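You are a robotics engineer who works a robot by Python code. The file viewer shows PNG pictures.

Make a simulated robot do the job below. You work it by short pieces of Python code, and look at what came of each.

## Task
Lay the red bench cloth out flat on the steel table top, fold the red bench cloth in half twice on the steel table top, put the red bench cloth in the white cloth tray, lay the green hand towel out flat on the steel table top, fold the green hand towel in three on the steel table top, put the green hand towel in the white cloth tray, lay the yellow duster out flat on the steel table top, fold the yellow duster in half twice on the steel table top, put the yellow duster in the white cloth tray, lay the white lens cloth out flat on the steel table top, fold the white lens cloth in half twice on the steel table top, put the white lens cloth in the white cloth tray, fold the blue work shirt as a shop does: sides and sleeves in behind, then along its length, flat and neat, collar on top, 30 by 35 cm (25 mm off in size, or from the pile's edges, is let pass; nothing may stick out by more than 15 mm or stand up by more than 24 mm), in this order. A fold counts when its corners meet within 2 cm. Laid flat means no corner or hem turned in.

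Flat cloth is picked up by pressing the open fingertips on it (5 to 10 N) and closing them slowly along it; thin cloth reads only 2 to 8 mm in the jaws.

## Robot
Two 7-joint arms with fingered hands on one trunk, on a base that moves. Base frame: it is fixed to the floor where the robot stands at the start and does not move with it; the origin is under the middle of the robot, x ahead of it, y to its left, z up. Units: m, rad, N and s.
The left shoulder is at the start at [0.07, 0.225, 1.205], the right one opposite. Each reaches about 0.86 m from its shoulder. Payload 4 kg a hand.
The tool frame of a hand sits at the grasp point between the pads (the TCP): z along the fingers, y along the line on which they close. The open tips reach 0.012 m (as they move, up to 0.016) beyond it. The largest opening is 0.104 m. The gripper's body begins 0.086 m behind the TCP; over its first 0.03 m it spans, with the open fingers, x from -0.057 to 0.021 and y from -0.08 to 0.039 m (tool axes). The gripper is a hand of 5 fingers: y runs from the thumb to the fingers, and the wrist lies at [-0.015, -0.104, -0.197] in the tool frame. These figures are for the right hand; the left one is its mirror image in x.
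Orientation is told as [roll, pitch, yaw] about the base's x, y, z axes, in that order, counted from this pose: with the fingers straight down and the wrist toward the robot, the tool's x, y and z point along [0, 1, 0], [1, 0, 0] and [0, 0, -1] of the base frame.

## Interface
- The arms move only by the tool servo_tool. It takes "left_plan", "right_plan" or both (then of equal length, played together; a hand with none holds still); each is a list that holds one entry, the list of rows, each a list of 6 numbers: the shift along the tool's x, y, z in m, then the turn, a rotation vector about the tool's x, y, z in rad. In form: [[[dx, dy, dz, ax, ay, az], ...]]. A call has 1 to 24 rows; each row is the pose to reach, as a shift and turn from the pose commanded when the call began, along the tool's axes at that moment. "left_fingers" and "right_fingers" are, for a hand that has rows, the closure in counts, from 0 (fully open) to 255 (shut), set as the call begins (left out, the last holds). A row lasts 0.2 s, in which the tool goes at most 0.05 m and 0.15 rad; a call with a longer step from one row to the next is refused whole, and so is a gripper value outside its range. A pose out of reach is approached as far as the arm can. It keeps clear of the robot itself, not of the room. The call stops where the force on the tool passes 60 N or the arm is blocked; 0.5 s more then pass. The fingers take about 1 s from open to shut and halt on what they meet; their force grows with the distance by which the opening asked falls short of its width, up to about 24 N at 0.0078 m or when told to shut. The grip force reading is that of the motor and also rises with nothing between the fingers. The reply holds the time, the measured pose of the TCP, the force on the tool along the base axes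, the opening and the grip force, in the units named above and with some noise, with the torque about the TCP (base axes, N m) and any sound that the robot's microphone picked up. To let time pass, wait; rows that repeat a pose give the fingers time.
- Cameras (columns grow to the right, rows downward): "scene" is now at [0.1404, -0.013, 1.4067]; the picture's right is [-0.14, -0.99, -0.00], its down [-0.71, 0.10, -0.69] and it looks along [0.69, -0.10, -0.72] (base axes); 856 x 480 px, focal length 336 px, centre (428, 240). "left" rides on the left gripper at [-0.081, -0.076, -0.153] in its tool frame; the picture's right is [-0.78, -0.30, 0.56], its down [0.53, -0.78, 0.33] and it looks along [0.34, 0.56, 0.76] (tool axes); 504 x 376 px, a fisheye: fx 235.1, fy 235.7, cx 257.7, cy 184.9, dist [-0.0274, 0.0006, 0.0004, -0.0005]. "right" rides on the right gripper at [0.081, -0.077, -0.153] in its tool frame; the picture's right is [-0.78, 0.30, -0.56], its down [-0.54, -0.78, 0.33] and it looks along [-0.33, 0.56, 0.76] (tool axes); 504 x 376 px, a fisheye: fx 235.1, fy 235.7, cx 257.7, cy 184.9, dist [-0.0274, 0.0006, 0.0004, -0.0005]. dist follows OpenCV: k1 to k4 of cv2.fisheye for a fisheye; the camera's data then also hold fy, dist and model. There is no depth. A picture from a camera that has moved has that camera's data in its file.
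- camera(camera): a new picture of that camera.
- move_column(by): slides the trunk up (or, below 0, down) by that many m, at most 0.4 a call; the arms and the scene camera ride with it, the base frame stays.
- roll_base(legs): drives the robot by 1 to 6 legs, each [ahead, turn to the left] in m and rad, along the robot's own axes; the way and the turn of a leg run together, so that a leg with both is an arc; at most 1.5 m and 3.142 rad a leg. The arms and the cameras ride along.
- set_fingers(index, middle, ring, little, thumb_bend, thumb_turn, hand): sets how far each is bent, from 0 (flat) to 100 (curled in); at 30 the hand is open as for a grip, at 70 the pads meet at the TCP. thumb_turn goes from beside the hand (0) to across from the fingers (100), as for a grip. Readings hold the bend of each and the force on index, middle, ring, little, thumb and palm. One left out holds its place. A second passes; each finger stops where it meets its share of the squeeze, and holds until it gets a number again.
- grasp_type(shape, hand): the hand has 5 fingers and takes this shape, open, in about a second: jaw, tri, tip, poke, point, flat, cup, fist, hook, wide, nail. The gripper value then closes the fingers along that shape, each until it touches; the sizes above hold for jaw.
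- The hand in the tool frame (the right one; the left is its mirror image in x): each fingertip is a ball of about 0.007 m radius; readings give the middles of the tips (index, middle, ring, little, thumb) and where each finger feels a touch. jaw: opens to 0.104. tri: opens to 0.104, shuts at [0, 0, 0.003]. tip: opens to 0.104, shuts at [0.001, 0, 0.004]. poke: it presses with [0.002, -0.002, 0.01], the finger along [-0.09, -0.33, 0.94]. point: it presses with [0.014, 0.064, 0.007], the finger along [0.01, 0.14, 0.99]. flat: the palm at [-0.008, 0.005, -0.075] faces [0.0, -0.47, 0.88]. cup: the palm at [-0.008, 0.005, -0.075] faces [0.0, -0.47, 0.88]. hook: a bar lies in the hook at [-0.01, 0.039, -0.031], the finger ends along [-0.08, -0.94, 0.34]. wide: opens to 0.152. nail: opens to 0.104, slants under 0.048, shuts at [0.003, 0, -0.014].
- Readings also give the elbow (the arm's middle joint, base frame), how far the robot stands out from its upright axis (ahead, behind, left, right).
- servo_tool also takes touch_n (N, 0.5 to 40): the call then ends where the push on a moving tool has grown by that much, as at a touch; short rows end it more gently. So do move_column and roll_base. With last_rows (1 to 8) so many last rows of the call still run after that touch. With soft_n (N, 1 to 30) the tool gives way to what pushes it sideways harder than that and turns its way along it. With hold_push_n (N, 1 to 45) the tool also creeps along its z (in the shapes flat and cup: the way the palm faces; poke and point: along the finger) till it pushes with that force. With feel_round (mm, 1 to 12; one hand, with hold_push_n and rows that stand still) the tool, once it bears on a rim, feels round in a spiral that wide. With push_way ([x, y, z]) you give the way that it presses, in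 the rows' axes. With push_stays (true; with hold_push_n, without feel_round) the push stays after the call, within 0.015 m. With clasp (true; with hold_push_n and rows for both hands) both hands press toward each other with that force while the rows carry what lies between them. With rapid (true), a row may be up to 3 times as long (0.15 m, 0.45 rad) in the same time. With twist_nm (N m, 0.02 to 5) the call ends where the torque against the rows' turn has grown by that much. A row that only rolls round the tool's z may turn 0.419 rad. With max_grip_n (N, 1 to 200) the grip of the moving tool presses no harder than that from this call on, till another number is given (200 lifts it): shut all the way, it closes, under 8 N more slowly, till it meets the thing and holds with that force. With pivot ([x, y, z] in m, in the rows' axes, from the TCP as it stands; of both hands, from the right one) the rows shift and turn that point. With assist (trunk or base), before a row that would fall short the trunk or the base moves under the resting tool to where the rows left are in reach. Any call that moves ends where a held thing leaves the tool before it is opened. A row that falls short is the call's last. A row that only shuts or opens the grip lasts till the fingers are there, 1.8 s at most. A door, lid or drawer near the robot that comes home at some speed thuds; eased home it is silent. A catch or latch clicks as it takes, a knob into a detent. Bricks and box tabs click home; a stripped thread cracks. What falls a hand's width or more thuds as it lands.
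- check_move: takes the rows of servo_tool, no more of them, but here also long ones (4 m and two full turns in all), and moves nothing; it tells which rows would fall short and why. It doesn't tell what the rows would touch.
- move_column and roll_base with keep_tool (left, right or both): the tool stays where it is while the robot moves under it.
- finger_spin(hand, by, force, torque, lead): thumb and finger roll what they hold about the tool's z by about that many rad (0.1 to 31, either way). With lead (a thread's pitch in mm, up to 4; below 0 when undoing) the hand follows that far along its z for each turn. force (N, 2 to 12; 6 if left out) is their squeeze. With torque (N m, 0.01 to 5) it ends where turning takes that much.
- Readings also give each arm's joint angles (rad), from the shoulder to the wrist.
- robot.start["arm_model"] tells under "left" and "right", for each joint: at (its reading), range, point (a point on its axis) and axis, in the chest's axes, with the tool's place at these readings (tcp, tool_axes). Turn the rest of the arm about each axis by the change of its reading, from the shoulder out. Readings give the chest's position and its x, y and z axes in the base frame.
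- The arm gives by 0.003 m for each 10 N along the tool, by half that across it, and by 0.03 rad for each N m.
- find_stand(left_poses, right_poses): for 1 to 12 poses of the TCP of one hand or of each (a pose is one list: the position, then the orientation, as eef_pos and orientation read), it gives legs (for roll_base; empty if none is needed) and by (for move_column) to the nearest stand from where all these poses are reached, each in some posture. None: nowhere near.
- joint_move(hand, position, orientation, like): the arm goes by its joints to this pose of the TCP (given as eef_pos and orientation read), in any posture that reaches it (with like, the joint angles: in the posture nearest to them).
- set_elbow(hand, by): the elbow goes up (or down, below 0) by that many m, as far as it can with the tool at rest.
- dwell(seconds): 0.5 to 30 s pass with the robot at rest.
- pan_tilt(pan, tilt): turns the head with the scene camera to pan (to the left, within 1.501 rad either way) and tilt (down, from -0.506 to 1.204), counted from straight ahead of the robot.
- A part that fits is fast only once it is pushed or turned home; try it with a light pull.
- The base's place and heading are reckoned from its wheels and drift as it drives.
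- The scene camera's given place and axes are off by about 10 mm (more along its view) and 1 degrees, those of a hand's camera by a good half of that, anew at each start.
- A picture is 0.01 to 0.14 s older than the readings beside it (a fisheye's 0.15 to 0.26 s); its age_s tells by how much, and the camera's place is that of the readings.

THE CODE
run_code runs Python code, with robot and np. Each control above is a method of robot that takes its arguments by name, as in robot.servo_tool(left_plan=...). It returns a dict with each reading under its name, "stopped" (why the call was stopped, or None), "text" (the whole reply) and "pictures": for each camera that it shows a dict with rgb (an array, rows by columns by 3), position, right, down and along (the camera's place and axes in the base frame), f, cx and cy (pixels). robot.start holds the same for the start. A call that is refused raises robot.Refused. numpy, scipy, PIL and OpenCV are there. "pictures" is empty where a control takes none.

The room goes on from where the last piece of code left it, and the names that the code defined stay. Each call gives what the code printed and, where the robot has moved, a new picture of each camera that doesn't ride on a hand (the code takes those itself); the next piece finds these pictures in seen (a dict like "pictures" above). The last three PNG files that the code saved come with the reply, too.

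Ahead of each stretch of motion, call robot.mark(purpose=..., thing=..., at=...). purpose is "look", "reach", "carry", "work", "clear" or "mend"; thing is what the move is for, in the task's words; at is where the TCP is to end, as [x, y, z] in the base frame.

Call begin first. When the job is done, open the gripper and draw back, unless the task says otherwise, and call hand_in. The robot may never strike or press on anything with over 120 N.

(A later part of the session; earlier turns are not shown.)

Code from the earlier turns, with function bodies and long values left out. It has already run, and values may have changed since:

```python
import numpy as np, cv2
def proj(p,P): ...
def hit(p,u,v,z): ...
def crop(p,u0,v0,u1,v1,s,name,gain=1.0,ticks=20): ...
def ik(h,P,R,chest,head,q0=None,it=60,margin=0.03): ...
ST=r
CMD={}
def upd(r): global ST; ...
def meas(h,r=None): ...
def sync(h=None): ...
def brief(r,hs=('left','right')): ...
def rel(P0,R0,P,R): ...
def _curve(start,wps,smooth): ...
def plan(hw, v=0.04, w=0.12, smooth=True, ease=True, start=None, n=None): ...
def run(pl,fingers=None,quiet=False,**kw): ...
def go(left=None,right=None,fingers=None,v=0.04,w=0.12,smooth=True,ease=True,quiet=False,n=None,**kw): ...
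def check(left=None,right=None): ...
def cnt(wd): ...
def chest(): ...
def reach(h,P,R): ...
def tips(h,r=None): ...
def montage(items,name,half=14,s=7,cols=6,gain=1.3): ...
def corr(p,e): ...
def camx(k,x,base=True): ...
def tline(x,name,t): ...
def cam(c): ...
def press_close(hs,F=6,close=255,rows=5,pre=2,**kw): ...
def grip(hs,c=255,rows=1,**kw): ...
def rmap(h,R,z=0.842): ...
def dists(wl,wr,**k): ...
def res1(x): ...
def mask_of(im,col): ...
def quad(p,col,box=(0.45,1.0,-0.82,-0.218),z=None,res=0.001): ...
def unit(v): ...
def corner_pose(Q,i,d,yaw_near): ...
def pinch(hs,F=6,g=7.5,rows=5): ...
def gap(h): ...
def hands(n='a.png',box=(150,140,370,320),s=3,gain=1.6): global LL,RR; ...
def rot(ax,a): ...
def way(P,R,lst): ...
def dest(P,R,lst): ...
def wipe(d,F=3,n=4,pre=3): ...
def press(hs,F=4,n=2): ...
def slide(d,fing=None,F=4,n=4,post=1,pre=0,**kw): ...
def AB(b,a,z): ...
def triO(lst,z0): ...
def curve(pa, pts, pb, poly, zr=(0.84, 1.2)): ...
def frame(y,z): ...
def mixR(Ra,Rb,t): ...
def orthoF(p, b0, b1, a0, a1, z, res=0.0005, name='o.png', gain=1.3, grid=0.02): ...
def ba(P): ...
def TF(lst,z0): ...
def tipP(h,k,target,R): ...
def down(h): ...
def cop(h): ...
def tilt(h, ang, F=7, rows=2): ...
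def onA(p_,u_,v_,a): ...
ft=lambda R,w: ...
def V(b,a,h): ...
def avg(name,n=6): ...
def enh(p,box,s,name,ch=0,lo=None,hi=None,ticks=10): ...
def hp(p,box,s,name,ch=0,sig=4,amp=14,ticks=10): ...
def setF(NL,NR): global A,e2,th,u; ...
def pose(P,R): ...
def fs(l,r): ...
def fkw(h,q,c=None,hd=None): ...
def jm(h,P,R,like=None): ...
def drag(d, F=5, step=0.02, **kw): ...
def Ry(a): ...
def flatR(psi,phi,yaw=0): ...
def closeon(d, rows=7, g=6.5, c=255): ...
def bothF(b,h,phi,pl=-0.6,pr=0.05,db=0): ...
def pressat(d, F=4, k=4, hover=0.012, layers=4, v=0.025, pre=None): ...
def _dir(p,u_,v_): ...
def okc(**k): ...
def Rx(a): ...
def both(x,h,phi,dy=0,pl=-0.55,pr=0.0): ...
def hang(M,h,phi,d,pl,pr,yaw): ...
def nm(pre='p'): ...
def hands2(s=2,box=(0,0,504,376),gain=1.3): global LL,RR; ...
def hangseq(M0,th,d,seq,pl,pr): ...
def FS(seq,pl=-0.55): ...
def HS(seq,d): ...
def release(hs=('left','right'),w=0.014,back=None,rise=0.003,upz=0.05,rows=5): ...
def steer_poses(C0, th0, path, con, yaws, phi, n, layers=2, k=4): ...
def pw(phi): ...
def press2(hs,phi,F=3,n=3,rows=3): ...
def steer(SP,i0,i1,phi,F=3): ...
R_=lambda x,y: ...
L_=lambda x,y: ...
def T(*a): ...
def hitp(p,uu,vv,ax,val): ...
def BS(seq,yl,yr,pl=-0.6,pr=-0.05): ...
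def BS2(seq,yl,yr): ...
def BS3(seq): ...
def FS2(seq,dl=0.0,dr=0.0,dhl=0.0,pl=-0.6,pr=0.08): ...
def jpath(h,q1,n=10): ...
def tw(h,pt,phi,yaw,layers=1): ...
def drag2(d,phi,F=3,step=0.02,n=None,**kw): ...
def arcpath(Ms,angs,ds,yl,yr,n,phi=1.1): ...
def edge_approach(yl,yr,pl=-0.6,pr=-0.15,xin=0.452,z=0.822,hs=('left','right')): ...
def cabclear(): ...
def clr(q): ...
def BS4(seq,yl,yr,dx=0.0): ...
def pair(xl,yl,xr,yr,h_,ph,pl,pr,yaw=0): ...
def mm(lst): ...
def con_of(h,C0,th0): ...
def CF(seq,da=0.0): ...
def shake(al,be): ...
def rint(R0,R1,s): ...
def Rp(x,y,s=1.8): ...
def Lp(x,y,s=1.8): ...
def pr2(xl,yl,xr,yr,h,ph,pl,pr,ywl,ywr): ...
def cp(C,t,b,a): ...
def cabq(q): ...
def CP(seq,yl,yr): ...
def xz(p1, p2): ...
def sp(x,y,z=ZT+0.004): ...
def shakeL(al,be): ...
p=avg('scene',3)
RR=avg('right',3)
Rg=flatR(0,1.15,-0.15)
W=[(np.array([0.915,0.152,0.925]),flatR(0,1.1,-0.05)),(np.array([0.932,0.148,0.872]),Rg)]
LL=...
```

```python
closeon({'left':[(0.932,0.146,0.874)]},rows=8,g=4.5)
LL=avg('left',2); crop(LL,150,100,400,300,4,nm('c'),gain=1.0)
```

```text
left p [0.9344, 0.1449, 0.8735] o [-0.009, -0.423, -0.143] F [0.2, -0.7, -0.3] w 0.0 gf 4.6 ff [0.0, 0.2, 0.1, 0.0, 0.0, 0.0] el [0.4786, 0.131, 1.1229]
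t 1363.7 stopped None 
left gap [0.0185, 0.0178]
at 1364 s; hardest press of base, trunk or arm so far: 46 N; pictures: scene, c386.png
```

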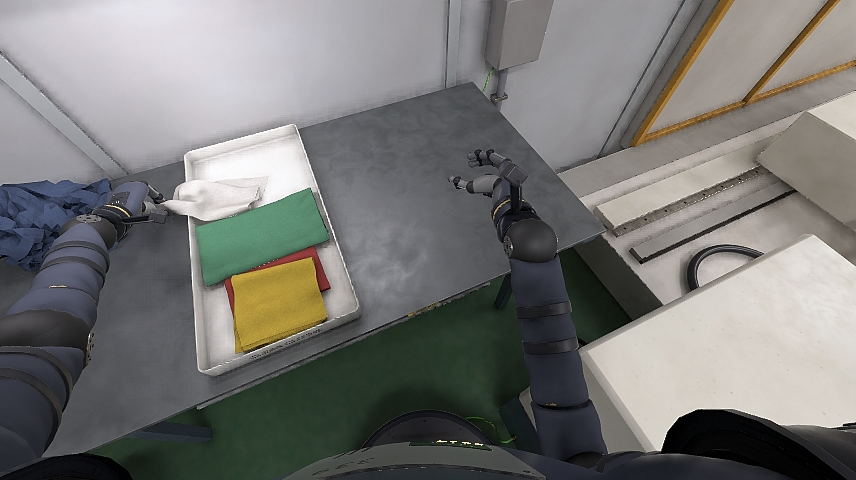

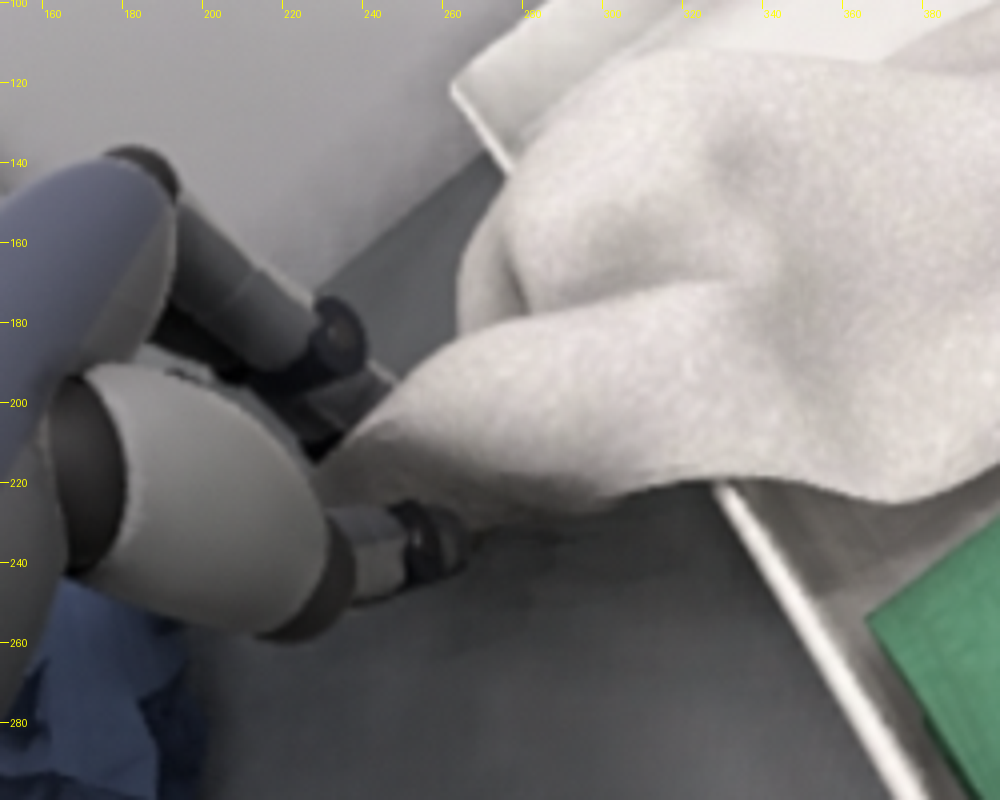

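```python
robot.mark(purpose='carry',thing='white lens cloth',at=[0.73,-0.36,1.26])
W=[(np.array([0.935,0.115,0.96]),flatR(0,1.1,-0.15)),(np.array([0.935,0.03,1.09]),flatR(0,0.95,-0.2)),(np.array([0.90,-0.05,1.20]),flatR(0,0.8,-0.3))]
W2=[(np.array([0.82,-0.20,1.25]),flatR(0,0.75,-0.55)),(np.array([0.73,-0.36,1.26]),flatR(0,0.7,-0.8))]
if okc(left=W+W2):
    go(left=W+W2,v=0.035)
    print(gap('left'))
    hands2(s=1.8,gain=1.1)
else: check(left=W+W2)
```

```text
left p [0.7275, -0.3612, 1.2602] o [0.003, -0.867, -0.809] F [-0.9, 0.1, 0.0] w 0.0 gf 4.7 ff [0.0, 0.1, 0.1, 0.1, 0.0, 0.1] el [0.484, 0.0136, 1.099]
t 1369.0 stopped None 
[0.0156, 0.0152]
at 1370 s; hardest press of base, trunk or arm so far: 46 N; pictures: scene, h387.png
```

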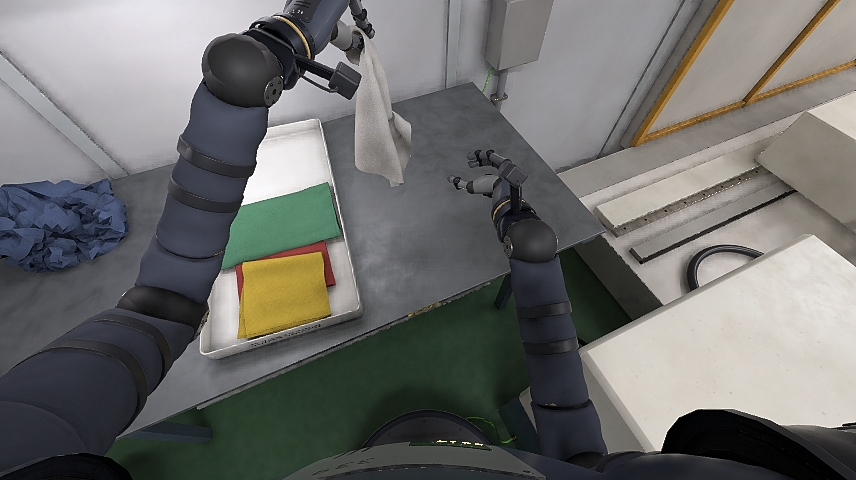

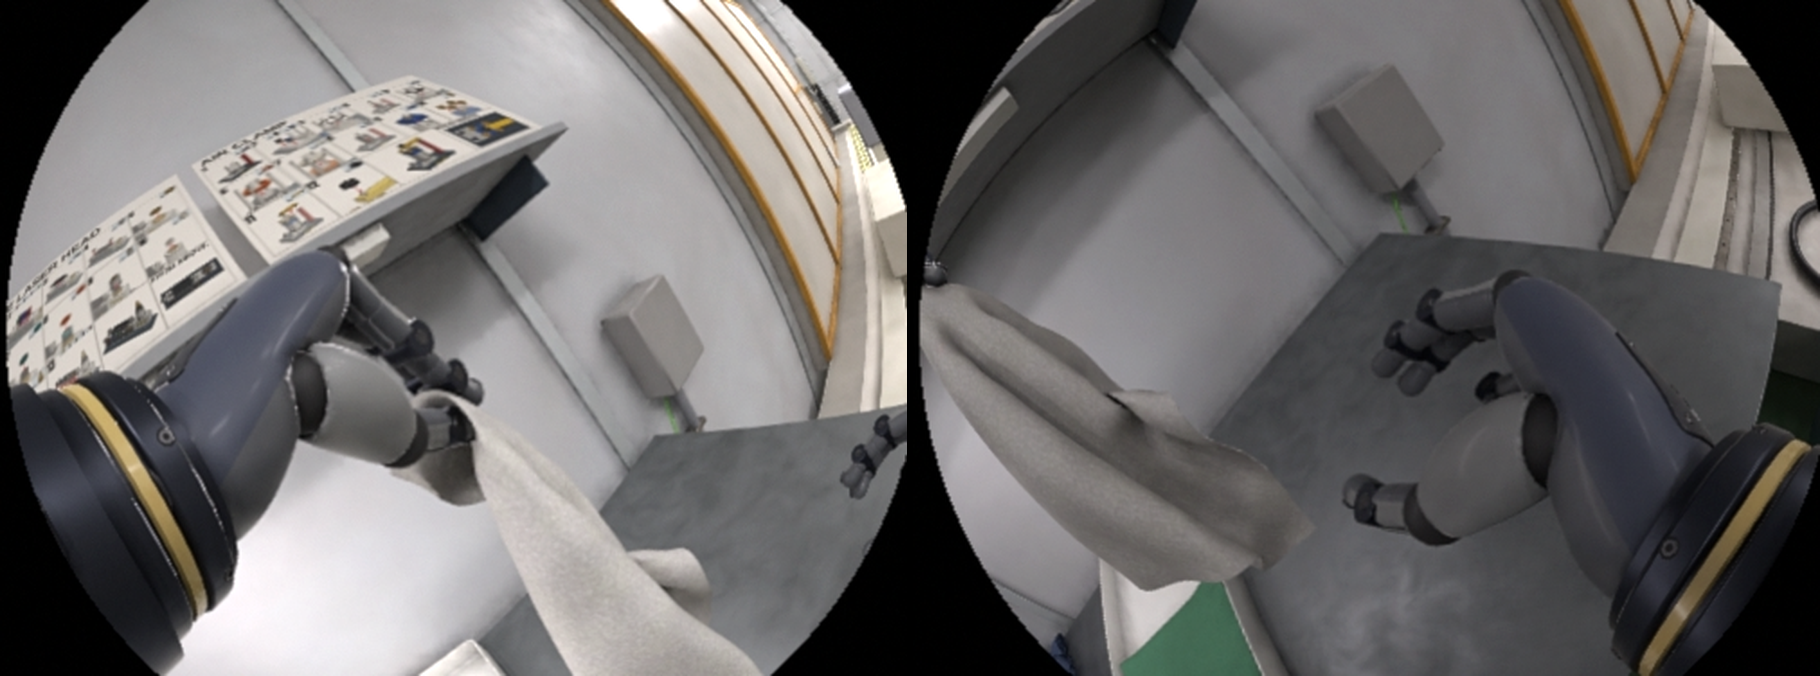

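```python
p_old=p
p=avg('scene',3)
crop(p,170,100,430,380,4,nm('c'),gain=1.0)
for nme,a,b in [('far right',(296.5,124.5),(319,119)),('near right',(361,313),(362.5,313)),('near left',(203,372),(204,355))]:
    print(nme,hit(p_old,*a,0.885),hit(p,*b,0.885))
crop(p_old,170,100,430,380,4,nm('c'),gain=1.0)
```

```text
far right [ 1.0911 -0.212   0.885 ] [ 1.0886 -0.2767  0.885 ]
near right [ 0.4767 -0.206   0.885 ] [ 0.4755 -0.2088  0.885 ]
near left [0.4872 0.0812 0.885 ] [0.5175 0.0773 0.885 ]
at 1372 s; hardest press of base, trunk or arm so far: 46 N; pictures: c388.png, c389.png
```

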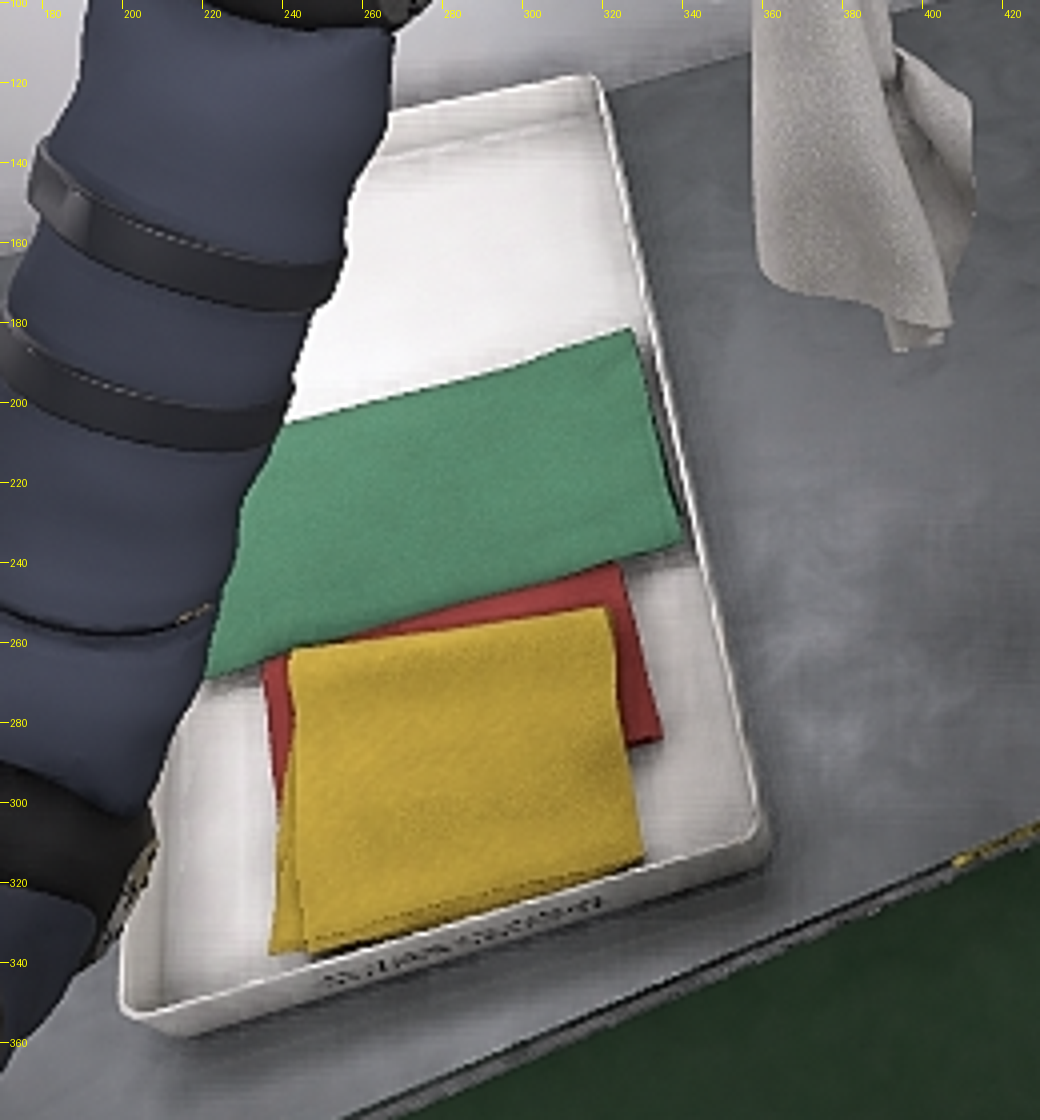

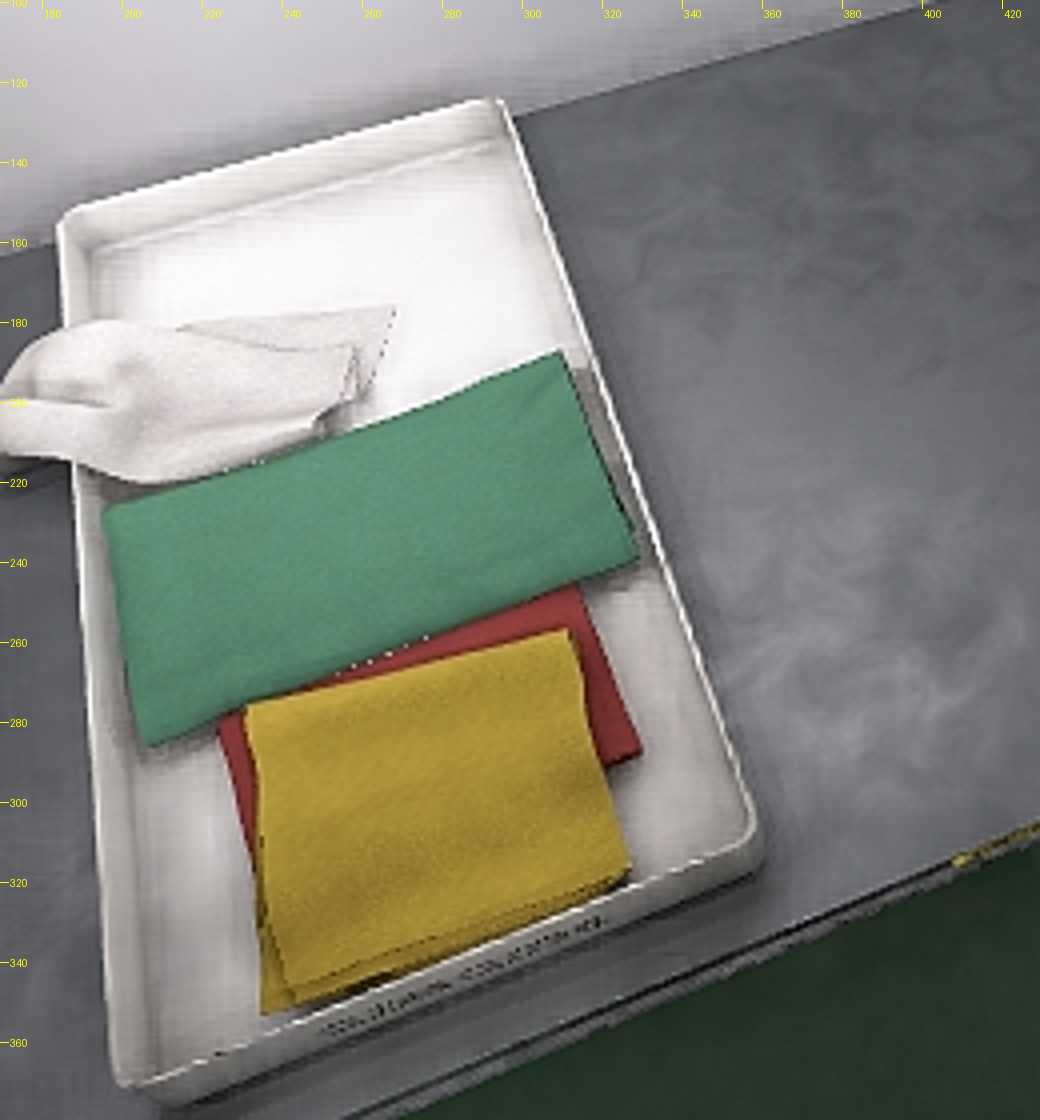

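```python
RR=avg('right',4); crop(RR,60,190,260,350,6,nm('c'),gain=1.9,ticks=10)
crop(p,340,90,430,200,10,nm('c'),gain=1.2,ticks=10)
```

```text
at 1372 s; hardest press of base, trunk or arm so far: 46 N; pictures: c390.png, c391.png
```

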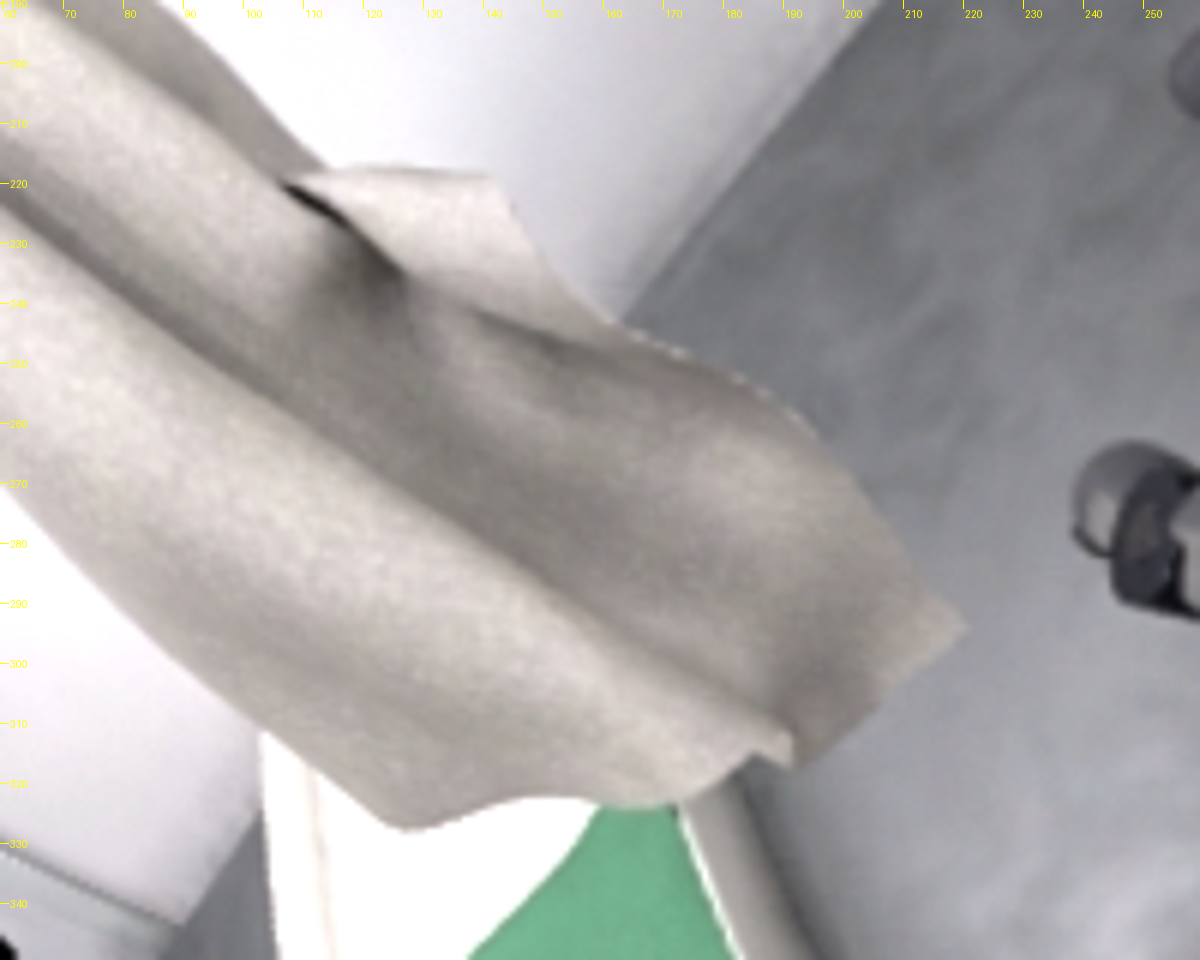

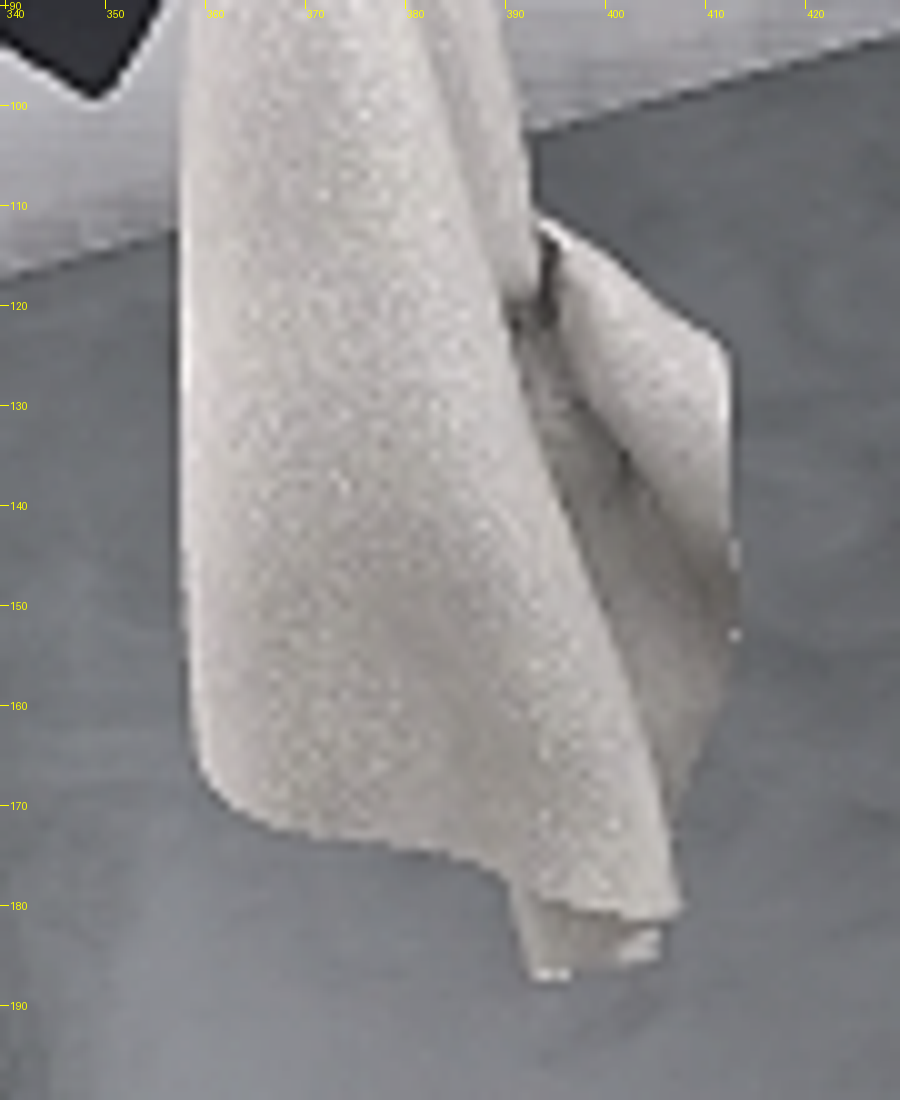

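```python
C1=T((p,405.3,185.5),(RR,220.5,294))
H1=T((p,393,187.5),(RR,192,318))
H1b=T((p,407.5,180.5),(RR,185,315))
H2=T((p,413,150),(RR,183,253))
H3=T((p,412,124),(RR,142,219))
H4=T((p,361,168),(RR,127,328))
print(tips('right'))
```

```text
[ 0.6928 -0.39    0.9456] [0.0007, 0.0007]
[ 0.6628 -0.3534  0.9863] [0.0005, 0.0005]
[ 0.6268 -0.3738  1.0313] [0.0015, 0.0015]
[ 0.6956 -0.4134  1.0338] [0.0029, 0.0029]
[ 0.7006 -0.4163  1.0944] [0.0012, 0.0012]
[ 0.6729 -0.2996  1.0482] [0.0049, 0.0049]
[[ 0.6196 -0.502   1.0488]
 [ 0.6145 -0.5056  1.0328]
 [ 0.5429 -0.4975  1.0377]
 [ 0.5325 -0.5028  1.029 ]
 [ 0.5894 -0.4487  1.0409]]
at 1372 s; hardest press of base, trunk or arm so far: 46 N; pictures: none, as the robot has not moved
```

```python
for yw in (-1.5,-1.7,-1.9):
    print(yw,okc(left=[(np.array([0.68,-0.37,1.31]),flatR(0,0.7,yw))]))
for al in (0.9,1.1,1.3):
    for be in (0.0,0.2):
        W=[(np.array([0.59,-0.46,1.02]),shake(al,be)),(np.array([0.635,-0.365,1.015]),shake(al,be))]
        o=ik('right',*W[1],*chest(),q0=np.array(ST['right_joint angles']))
        print(al,be,okc(right=W),np.round(o[0],2),cabq(o[0]))
print([ (j['range']) for j in robot.start['arm_model']['right']['joints']] if 'joints' in robot.start['arm_model']['right'] else robot.start['arm_model']['right'])
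```

```text
-1.5 True
-1.7 True
-1.9 True
0.9 0.0 True [ 0.21  0.32 -0.64  1.59  0.7  -0.    1.26] (0.123, array([ 0.128, -0.525,  1.018]), array([ 0.43 , -0.455,  1.   ]))
0.9 0.2 True [ 0.16  0.23 -0.49  1.71  0.57 -0.34  1.16] (0.134, array([ 0.125, -0.494,  1.007]), array([ 0.431, -0.454,  1.04 ]))
1.1 0.0 True [ 0.65  0.59 -1.25  1.49  1.08  0.29  1.34] (0.18, array([ 0.19 , -0.627,  1.1  ]), array([ 0.452, -0.493,  1.   ]))
1.1 0.2 True [ 0.42  0.49 -0.81  1.61  1.15 -0.18  0.93] (0.161, array([ 0.158, -0.59 ,  1.058]), array([ 0.453, -0.493,  1.04 ]))
1.3 0.0 True [ 1.03  0.58 -1.78  1.34  1.02  0.58  1.71] (0.239, array([ 0.254, -0.649,  1.174]), array([ 0.482, -0.527,  1.   ]))
1.3 0.2 True [ 0.48  0.47 -0.77  1.46  1.89 -0.42  0.17] (0.169, array([ 0.179, -0.59 ,  1.064]), array([ 0.482, -0.526,  1.04 ]))
{'at': [0.22899, 1.28177, 0.56235, 2.0347, 1.38841, -1.80101, 0.30561], 'range': [[-1.15192, 2.96706], [-0.40143, 2.56563], [-2.56563, 2.56563], [0.03491, 2.51327], [-2.86234, 2.86234], [-2.00713, 2.00713], [-3.00197, 3.00197]], 'point': [[0.0698, -0.1548, 0.0001], [0.0698, -0.2248, 0.0001], [0.0762, -0.3197, -0.0273], [0.1053, -0.5441, -0.0776], [0.1727, -0.5336, -0.0029], [0.3, -0.4718, 0.1534], [0.3331, -0.4717, 0.1094]], 'axis': [[0.0, -1.0, 0.0002], [-0.9739, 0.0, -0.2271], [0.0647, -0.9586, -0.2773], [-0.7035, -0.2409, 0.6686], [0.604, 0.2932, 0.7411], [0.2408, -0.9536, 0.181], [0.6019, 0.0004, -0.7985]], 'slides': [False, False, False, False, False, False, False], 'tcp': [0.4045, -0.4567, -0.0439], 'tool_axes': [[-0.0005, 1.0, 0.0001], [1.0, 0.0005, 0.0002], [0.0002, 0.0001, -1.0]]}
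at 1372 s; hardest press of base, trunk or arm so far: 46 N; pictures: scene
```

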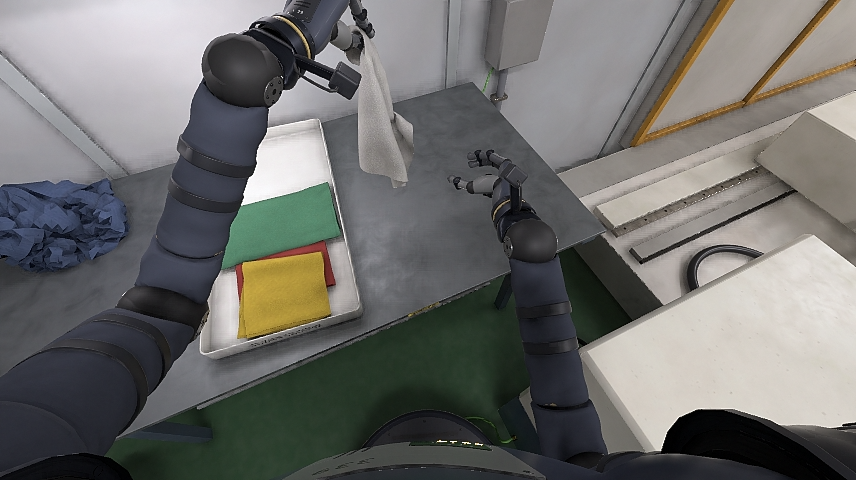

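```python
robot.mark(purpose='reach',thing='white lens cloth corner',at=[0.657,-0.354,1.03])
go(left=[(np.array([0.70,-0.37,1.33]),flatR(0,0.7,-1.85))],right=[(np.array([0.60,-0.45,1.03]),shake(1.0,0.05))],w=0.08)
upd(robot.dwell(seconds=1.5))
print(cabclear(),gap('left'))
p=avg('scene',2);RR=avg('right',2); crop(RR,60,130,330,350,4,nm('c'),gain=1.6,ticks=10)
crop(p,310,60,460,220,7,nm('c'),gain=1.2,ticks=10)
```

```text
left p [0.6971, -0.3706, 1.3269] o [0.001, -0.873, -1.851] F [0.0, -0.2, 0.0] w 0.0 gf 4.3 ff [0.1, 0.1, 0.0, 0.1, 0.1, 0.1] el [0.5553, -0.0088, 1.2161]
right p [0.5987, -0.4516, 1.0295] o [1.519, -0.005, -0.571] F [0.7, 0.4, -0.7] w 0.0453 gf 0.2 ff [0.0, 0.0, 0.0, 0.0, 0.0, 0.1] el [0.1174, -0.6497, 1.102]
t 1375.5 stopped None 
0.176 [0.0149, 0.0152]
at 1377 s; hardest press of base, trunk or arm so far: 46 N; pictures: scene, c392.png, c393.png
```

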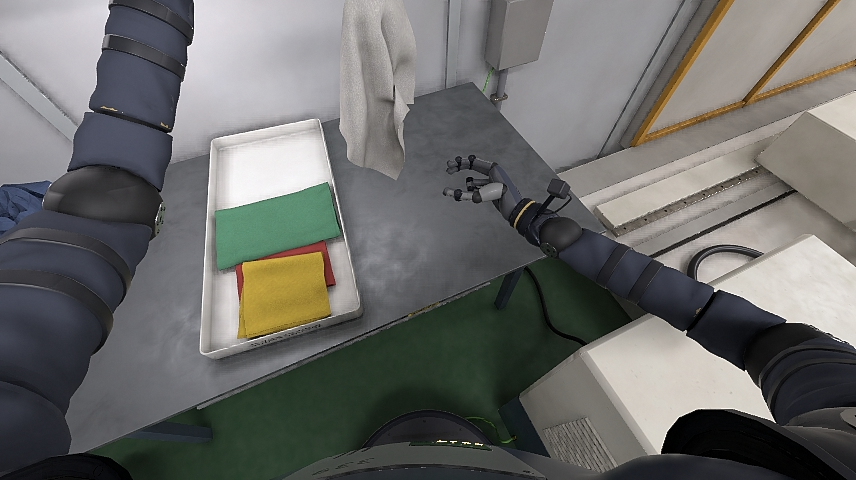

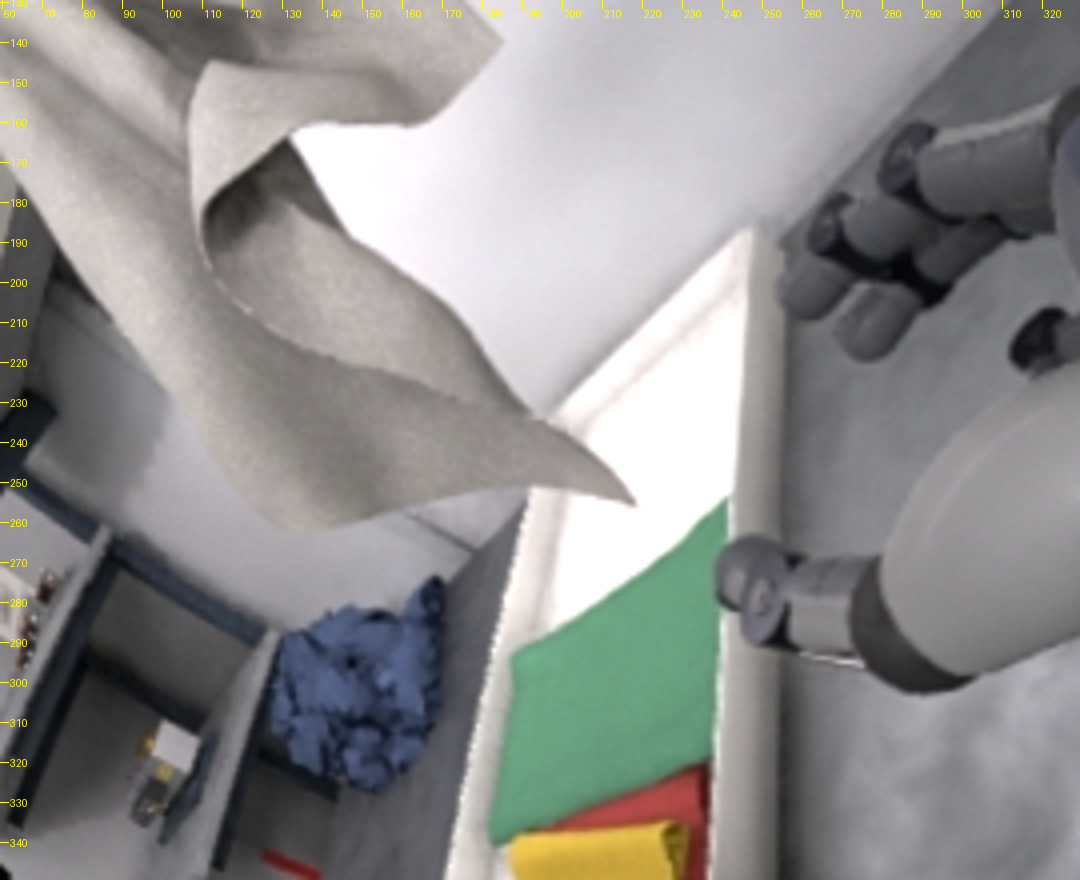

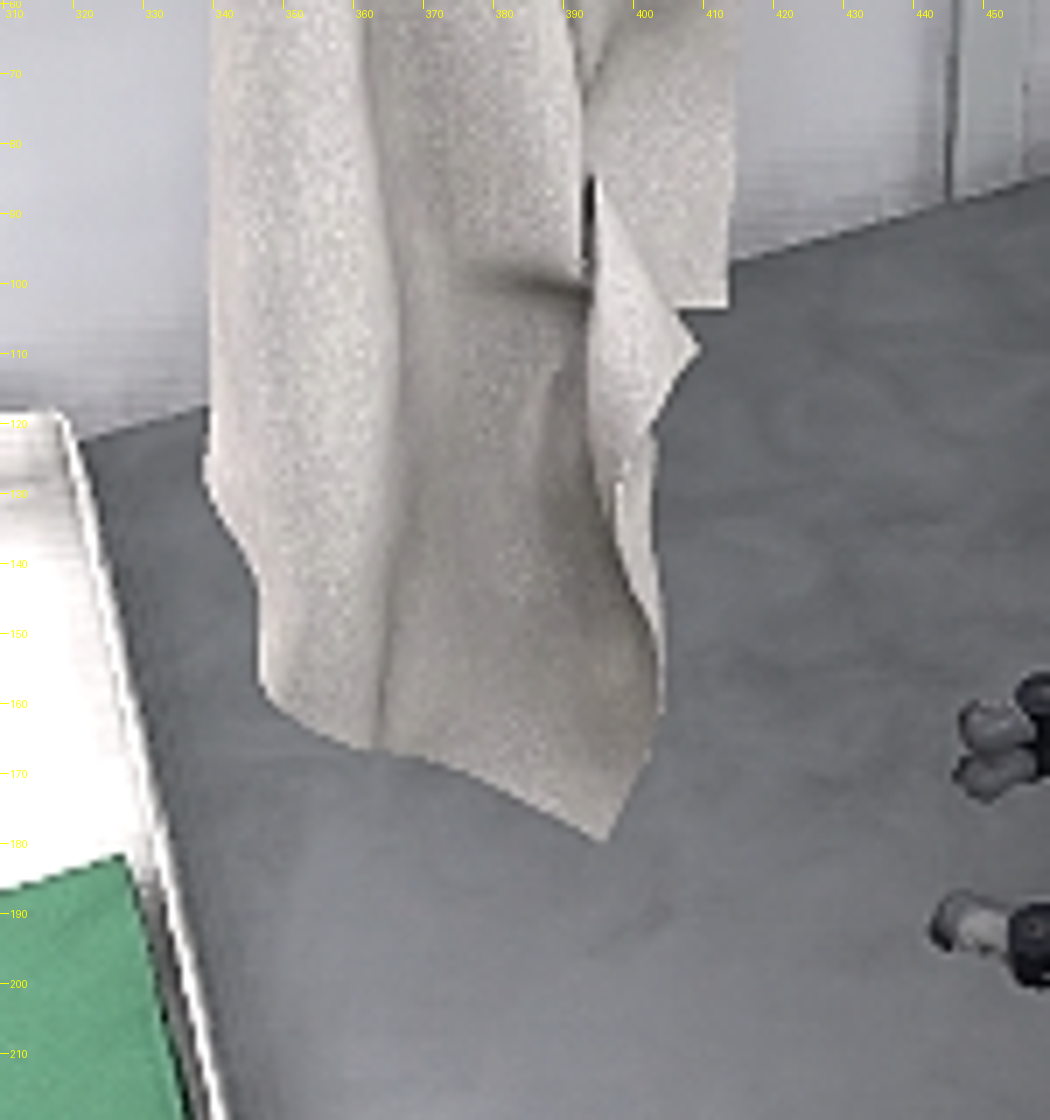

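```python
p=cam('scene');RR=cam('right'); crop(RR,150,190,270,300,6,nm('c'),gain=1.6,ticks=10); crop(p,370,150,420,195,10,nm('c'),gain=1.2,ticks=10)
C1=T((p,396,179.5),(RR,218,255.5))
H2=T((p,404.3,160),(RR,186,232))
H1=T((p,363,166.5),(RR,165,257))
H1=T((p,363,166.5),(RR,190,251))
C2=T((p,413.5,103),(RR,185,140))
print(tips('right'), CMD['right'][1])
print(CMD['right'][1].T@np.array(ST['right_fingertips']).T if False else np.array(ST['right_fingertips']))
```

```text
[ 0.6564 -0.36    1.014 ] [0.0001, 0.0001]
[ 0.6453 -0.377   1.0675] [0.0005, 0.0005]
[ 0.6655 -0.3031  1.0622] [0.0013, 0.0013]
[ 0.6967 -0.3077  1.031 ] [0.0023, 0.0023]
[ 0.723  -0.4304  1.1217] [0.0002, 0.0002]
[[ 0.6247 -0.4622  1.0388]
 [ 0.625  -0.4638  1.0218]
 [ 0.5604 -0.4932  1.0084]
 [ 0.556  -0.5006  0.9966]
 [ 0.5726 -0.4304  1.0299]] [[ 0.027   0.8415  0.5396]
 [ 0.0421 -0.5403  0.8404]
 [ 0.9988 -0.     -0.05  ]]
[[ 0.0085  0.0295  0.0039]
 [-0.0086  0.0305  0.0036]
 [-0.0249 -0.008  -0.0553]
 [-0.0371 -0.0078 -0.0633]
 [-0.0002 -0.0316  0.0029]]
at 1377 s; hardest press of base, trunk or arm so far: 46 N; pictures: c394.png, c395.png
```

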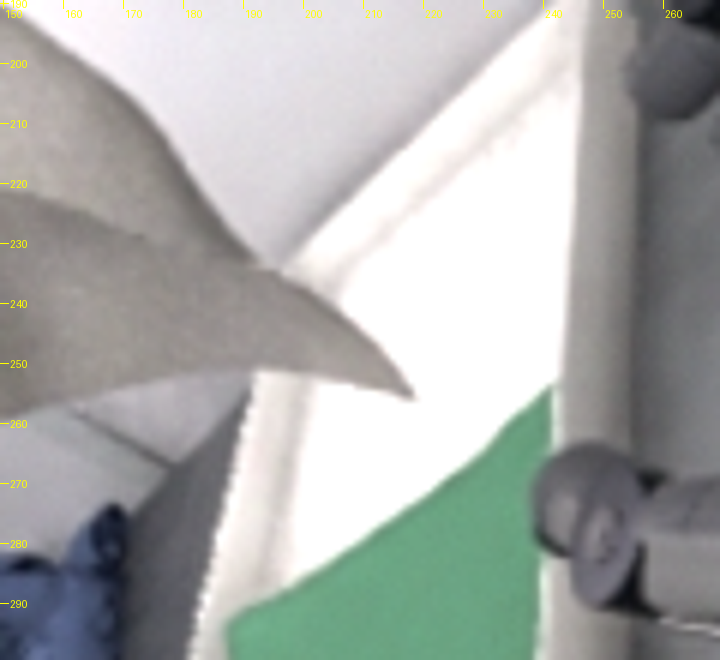

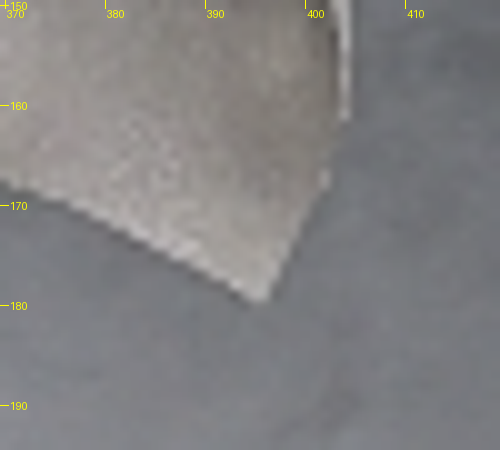

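```python
go(right=[(np.array([0.660,-0.356,1.033]),shake(1.0,0.05))],v=0.025)
p=cam('scene');RR=cam('right'); crop(RR,170,160,330,320,5,nm('c'),gain=1.6,ticks=10); crop(p,360,130,450,210,9,nm('c'),gain=1.2,ticks=10)
```

```text
right p [0.6592, -0.3556, 1.0335] o [1.519, -0.005, -0.571] F [-0.8, -0.2, -0.5] w 0.0453 gf 0.1 ff [0.1, 0.0, 0.0, 0.0, 0.0, 0.1] el [0.1702, -0.5577, 1.0426]
t 1379.0 stopped None
at 1379 s; hardest press of base, trunk or arm so far: 46 N; pictures: scene, c396.png, c397.png
```

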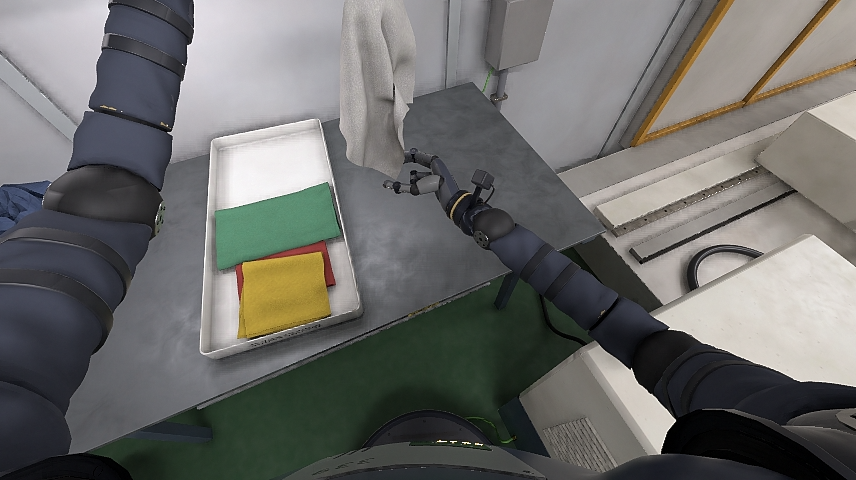

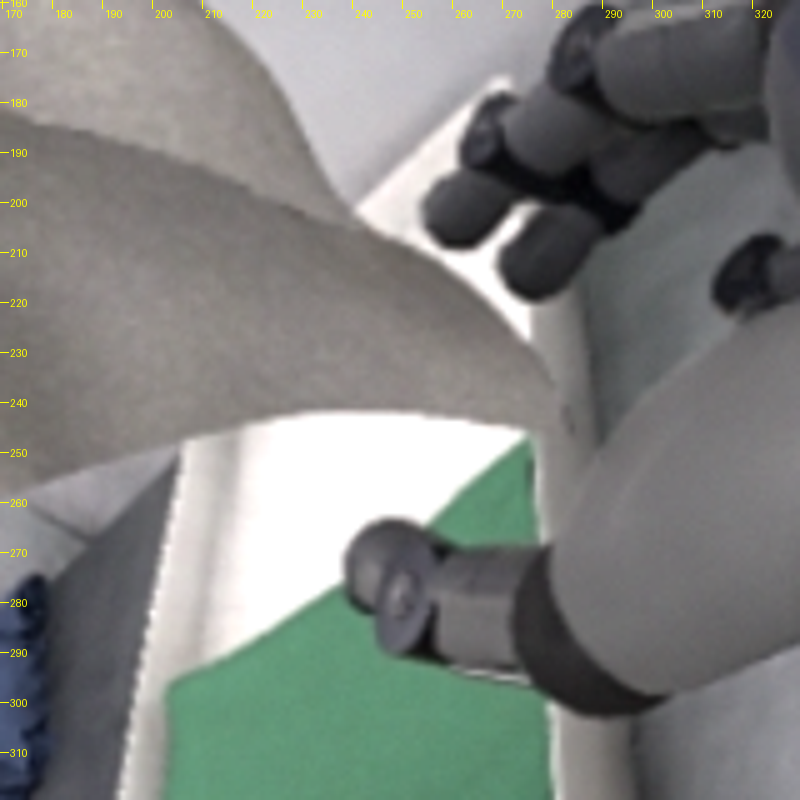

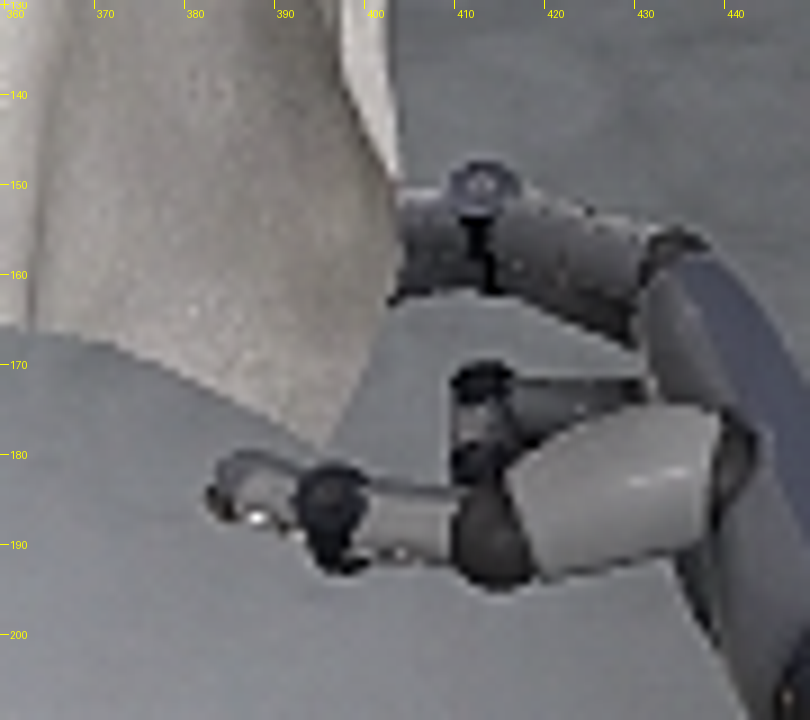

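```python
closeon({'right':[(0.660,-0.356,1.034)]},rows=8,g=5.5)
p=cam('scene');RR=cam('right'); crop(RR,170,160,330,320,5,nm('c'),gain=1.6,ticks=10); crop(p,360,130,450,210,9,nm('c'),gain=1.2,ticks=10)
```

```text
right p [0.6588, -0.3551, 1.0348] o [1.519, -0.005, -0.571] F [-0.4, 0.9, -0.4] w 0.0003 gf 5.5 ff [0.0, 0.1, 0.0, 0.0, 0.1, 0.1] el [0.1701, -0.5618, 1.0438]
t 1382.5 stopped None 
right gap [0.0151, 0.0146]
at 1384 s; hardest press of base, trunk or arm so far: 46 N; pictures: scene, c398.png, c399.png
```

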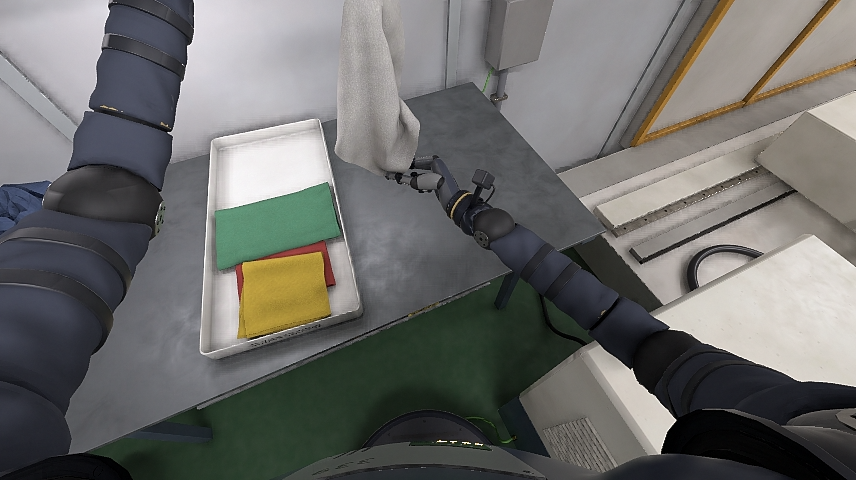

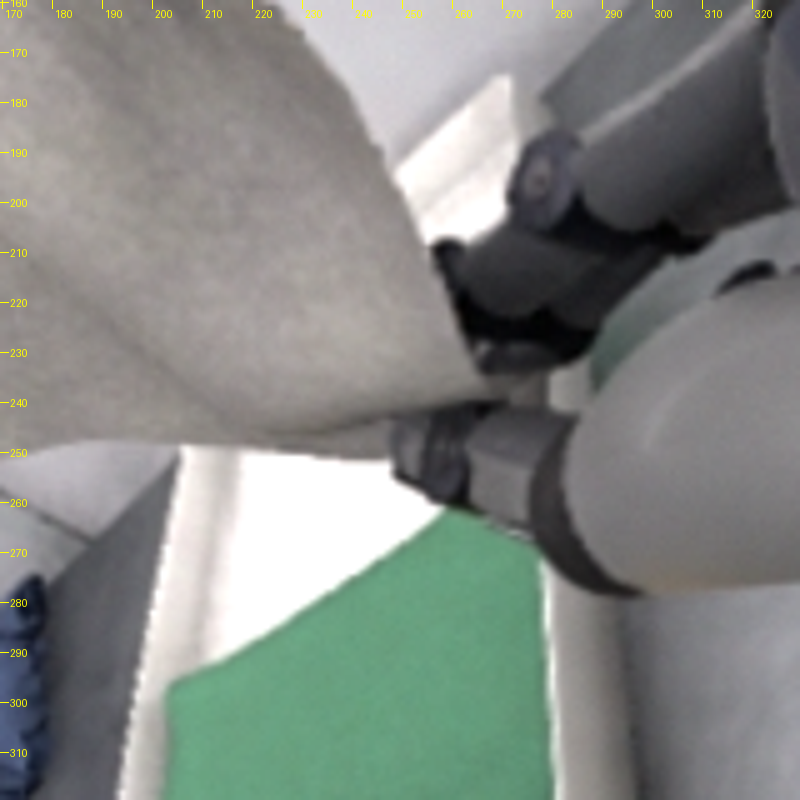

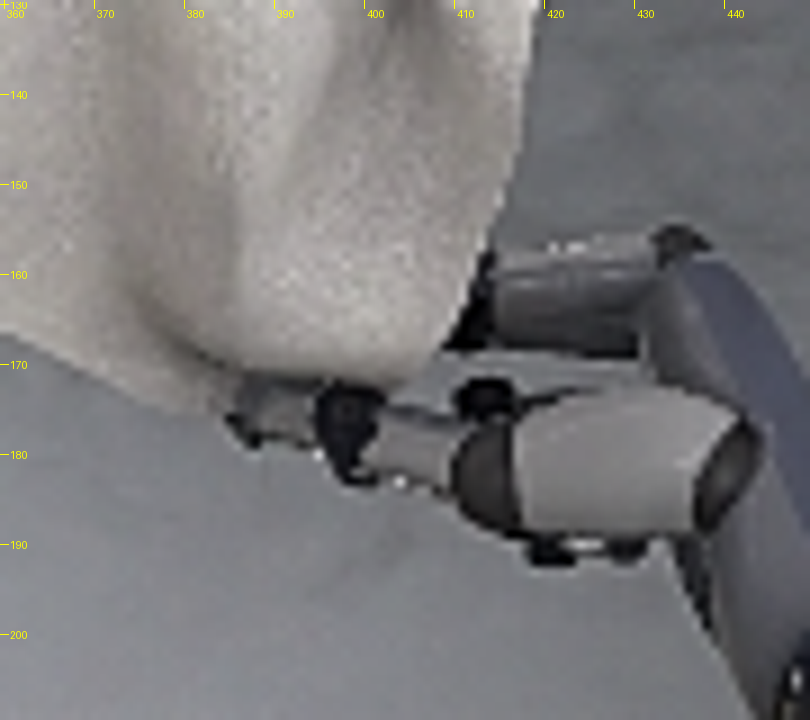

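```python
R0=CMD['right'][1]; R1=flatR(0,0.95,0.45)
WR=[(np.array([0.66,-0.42,1.12]),rint(R0,R1,0.4)),(np.array([0.665,-0.465,1.22]),rint(R0,R1,0.8)),(np.array([0.67,-0.47,1.30]),R1)]
WL=[(np.array([0.69,-0.27,1.33]),flatR(0,0.7,-1.65)),(np.array([0.675,-0.23,1.26]),flatR(0,0.7,-1.4)),(np.array([0.67,-0.30,1.13]),flatR(0,0.7,-1.2))]
robot.mark(purpose='work',thing='white lens cloth',at=[0.67,-0.47,1.30])
if okc(left=WL,right=WR):
    go(left=WL,right=WR,v=0.035,w=0.1)
    print(gap('left'),gap('right'),cabclear())
    hands2(s=1.8,gain=1.2)
else: check(left=WL,right=WR)
```

```text
left p [0.6717, -0.2962, 1.1296] o [-0.004, -0.869, -1.206] F [-1.0, 0.2, 0.5] w 0.0 gf 4.6 ff [0.1, 0.0, 0.0, 0.1, 0.1, 0.1] el [0.4225, 0.1453, 1.0832]
right p [0.6715, -0.4714, 1.2999] o [0.005, -0.62, 0.447] F [1.3, 0.0, 0.2] w 0.0003 gf 5.6 ff [0.0, 0.0, 0.0, 0.1, 0.0, 0.0] el [0.2152, -0.6599, 1.4949]
t 1388.1 stopped None 
[0.0149, 0.0152] [0.0151, 0.014] 0.576
at 1389 s; hardest press of base, trunk or arm so far: 46 N; pictures: scene, h400.png
```

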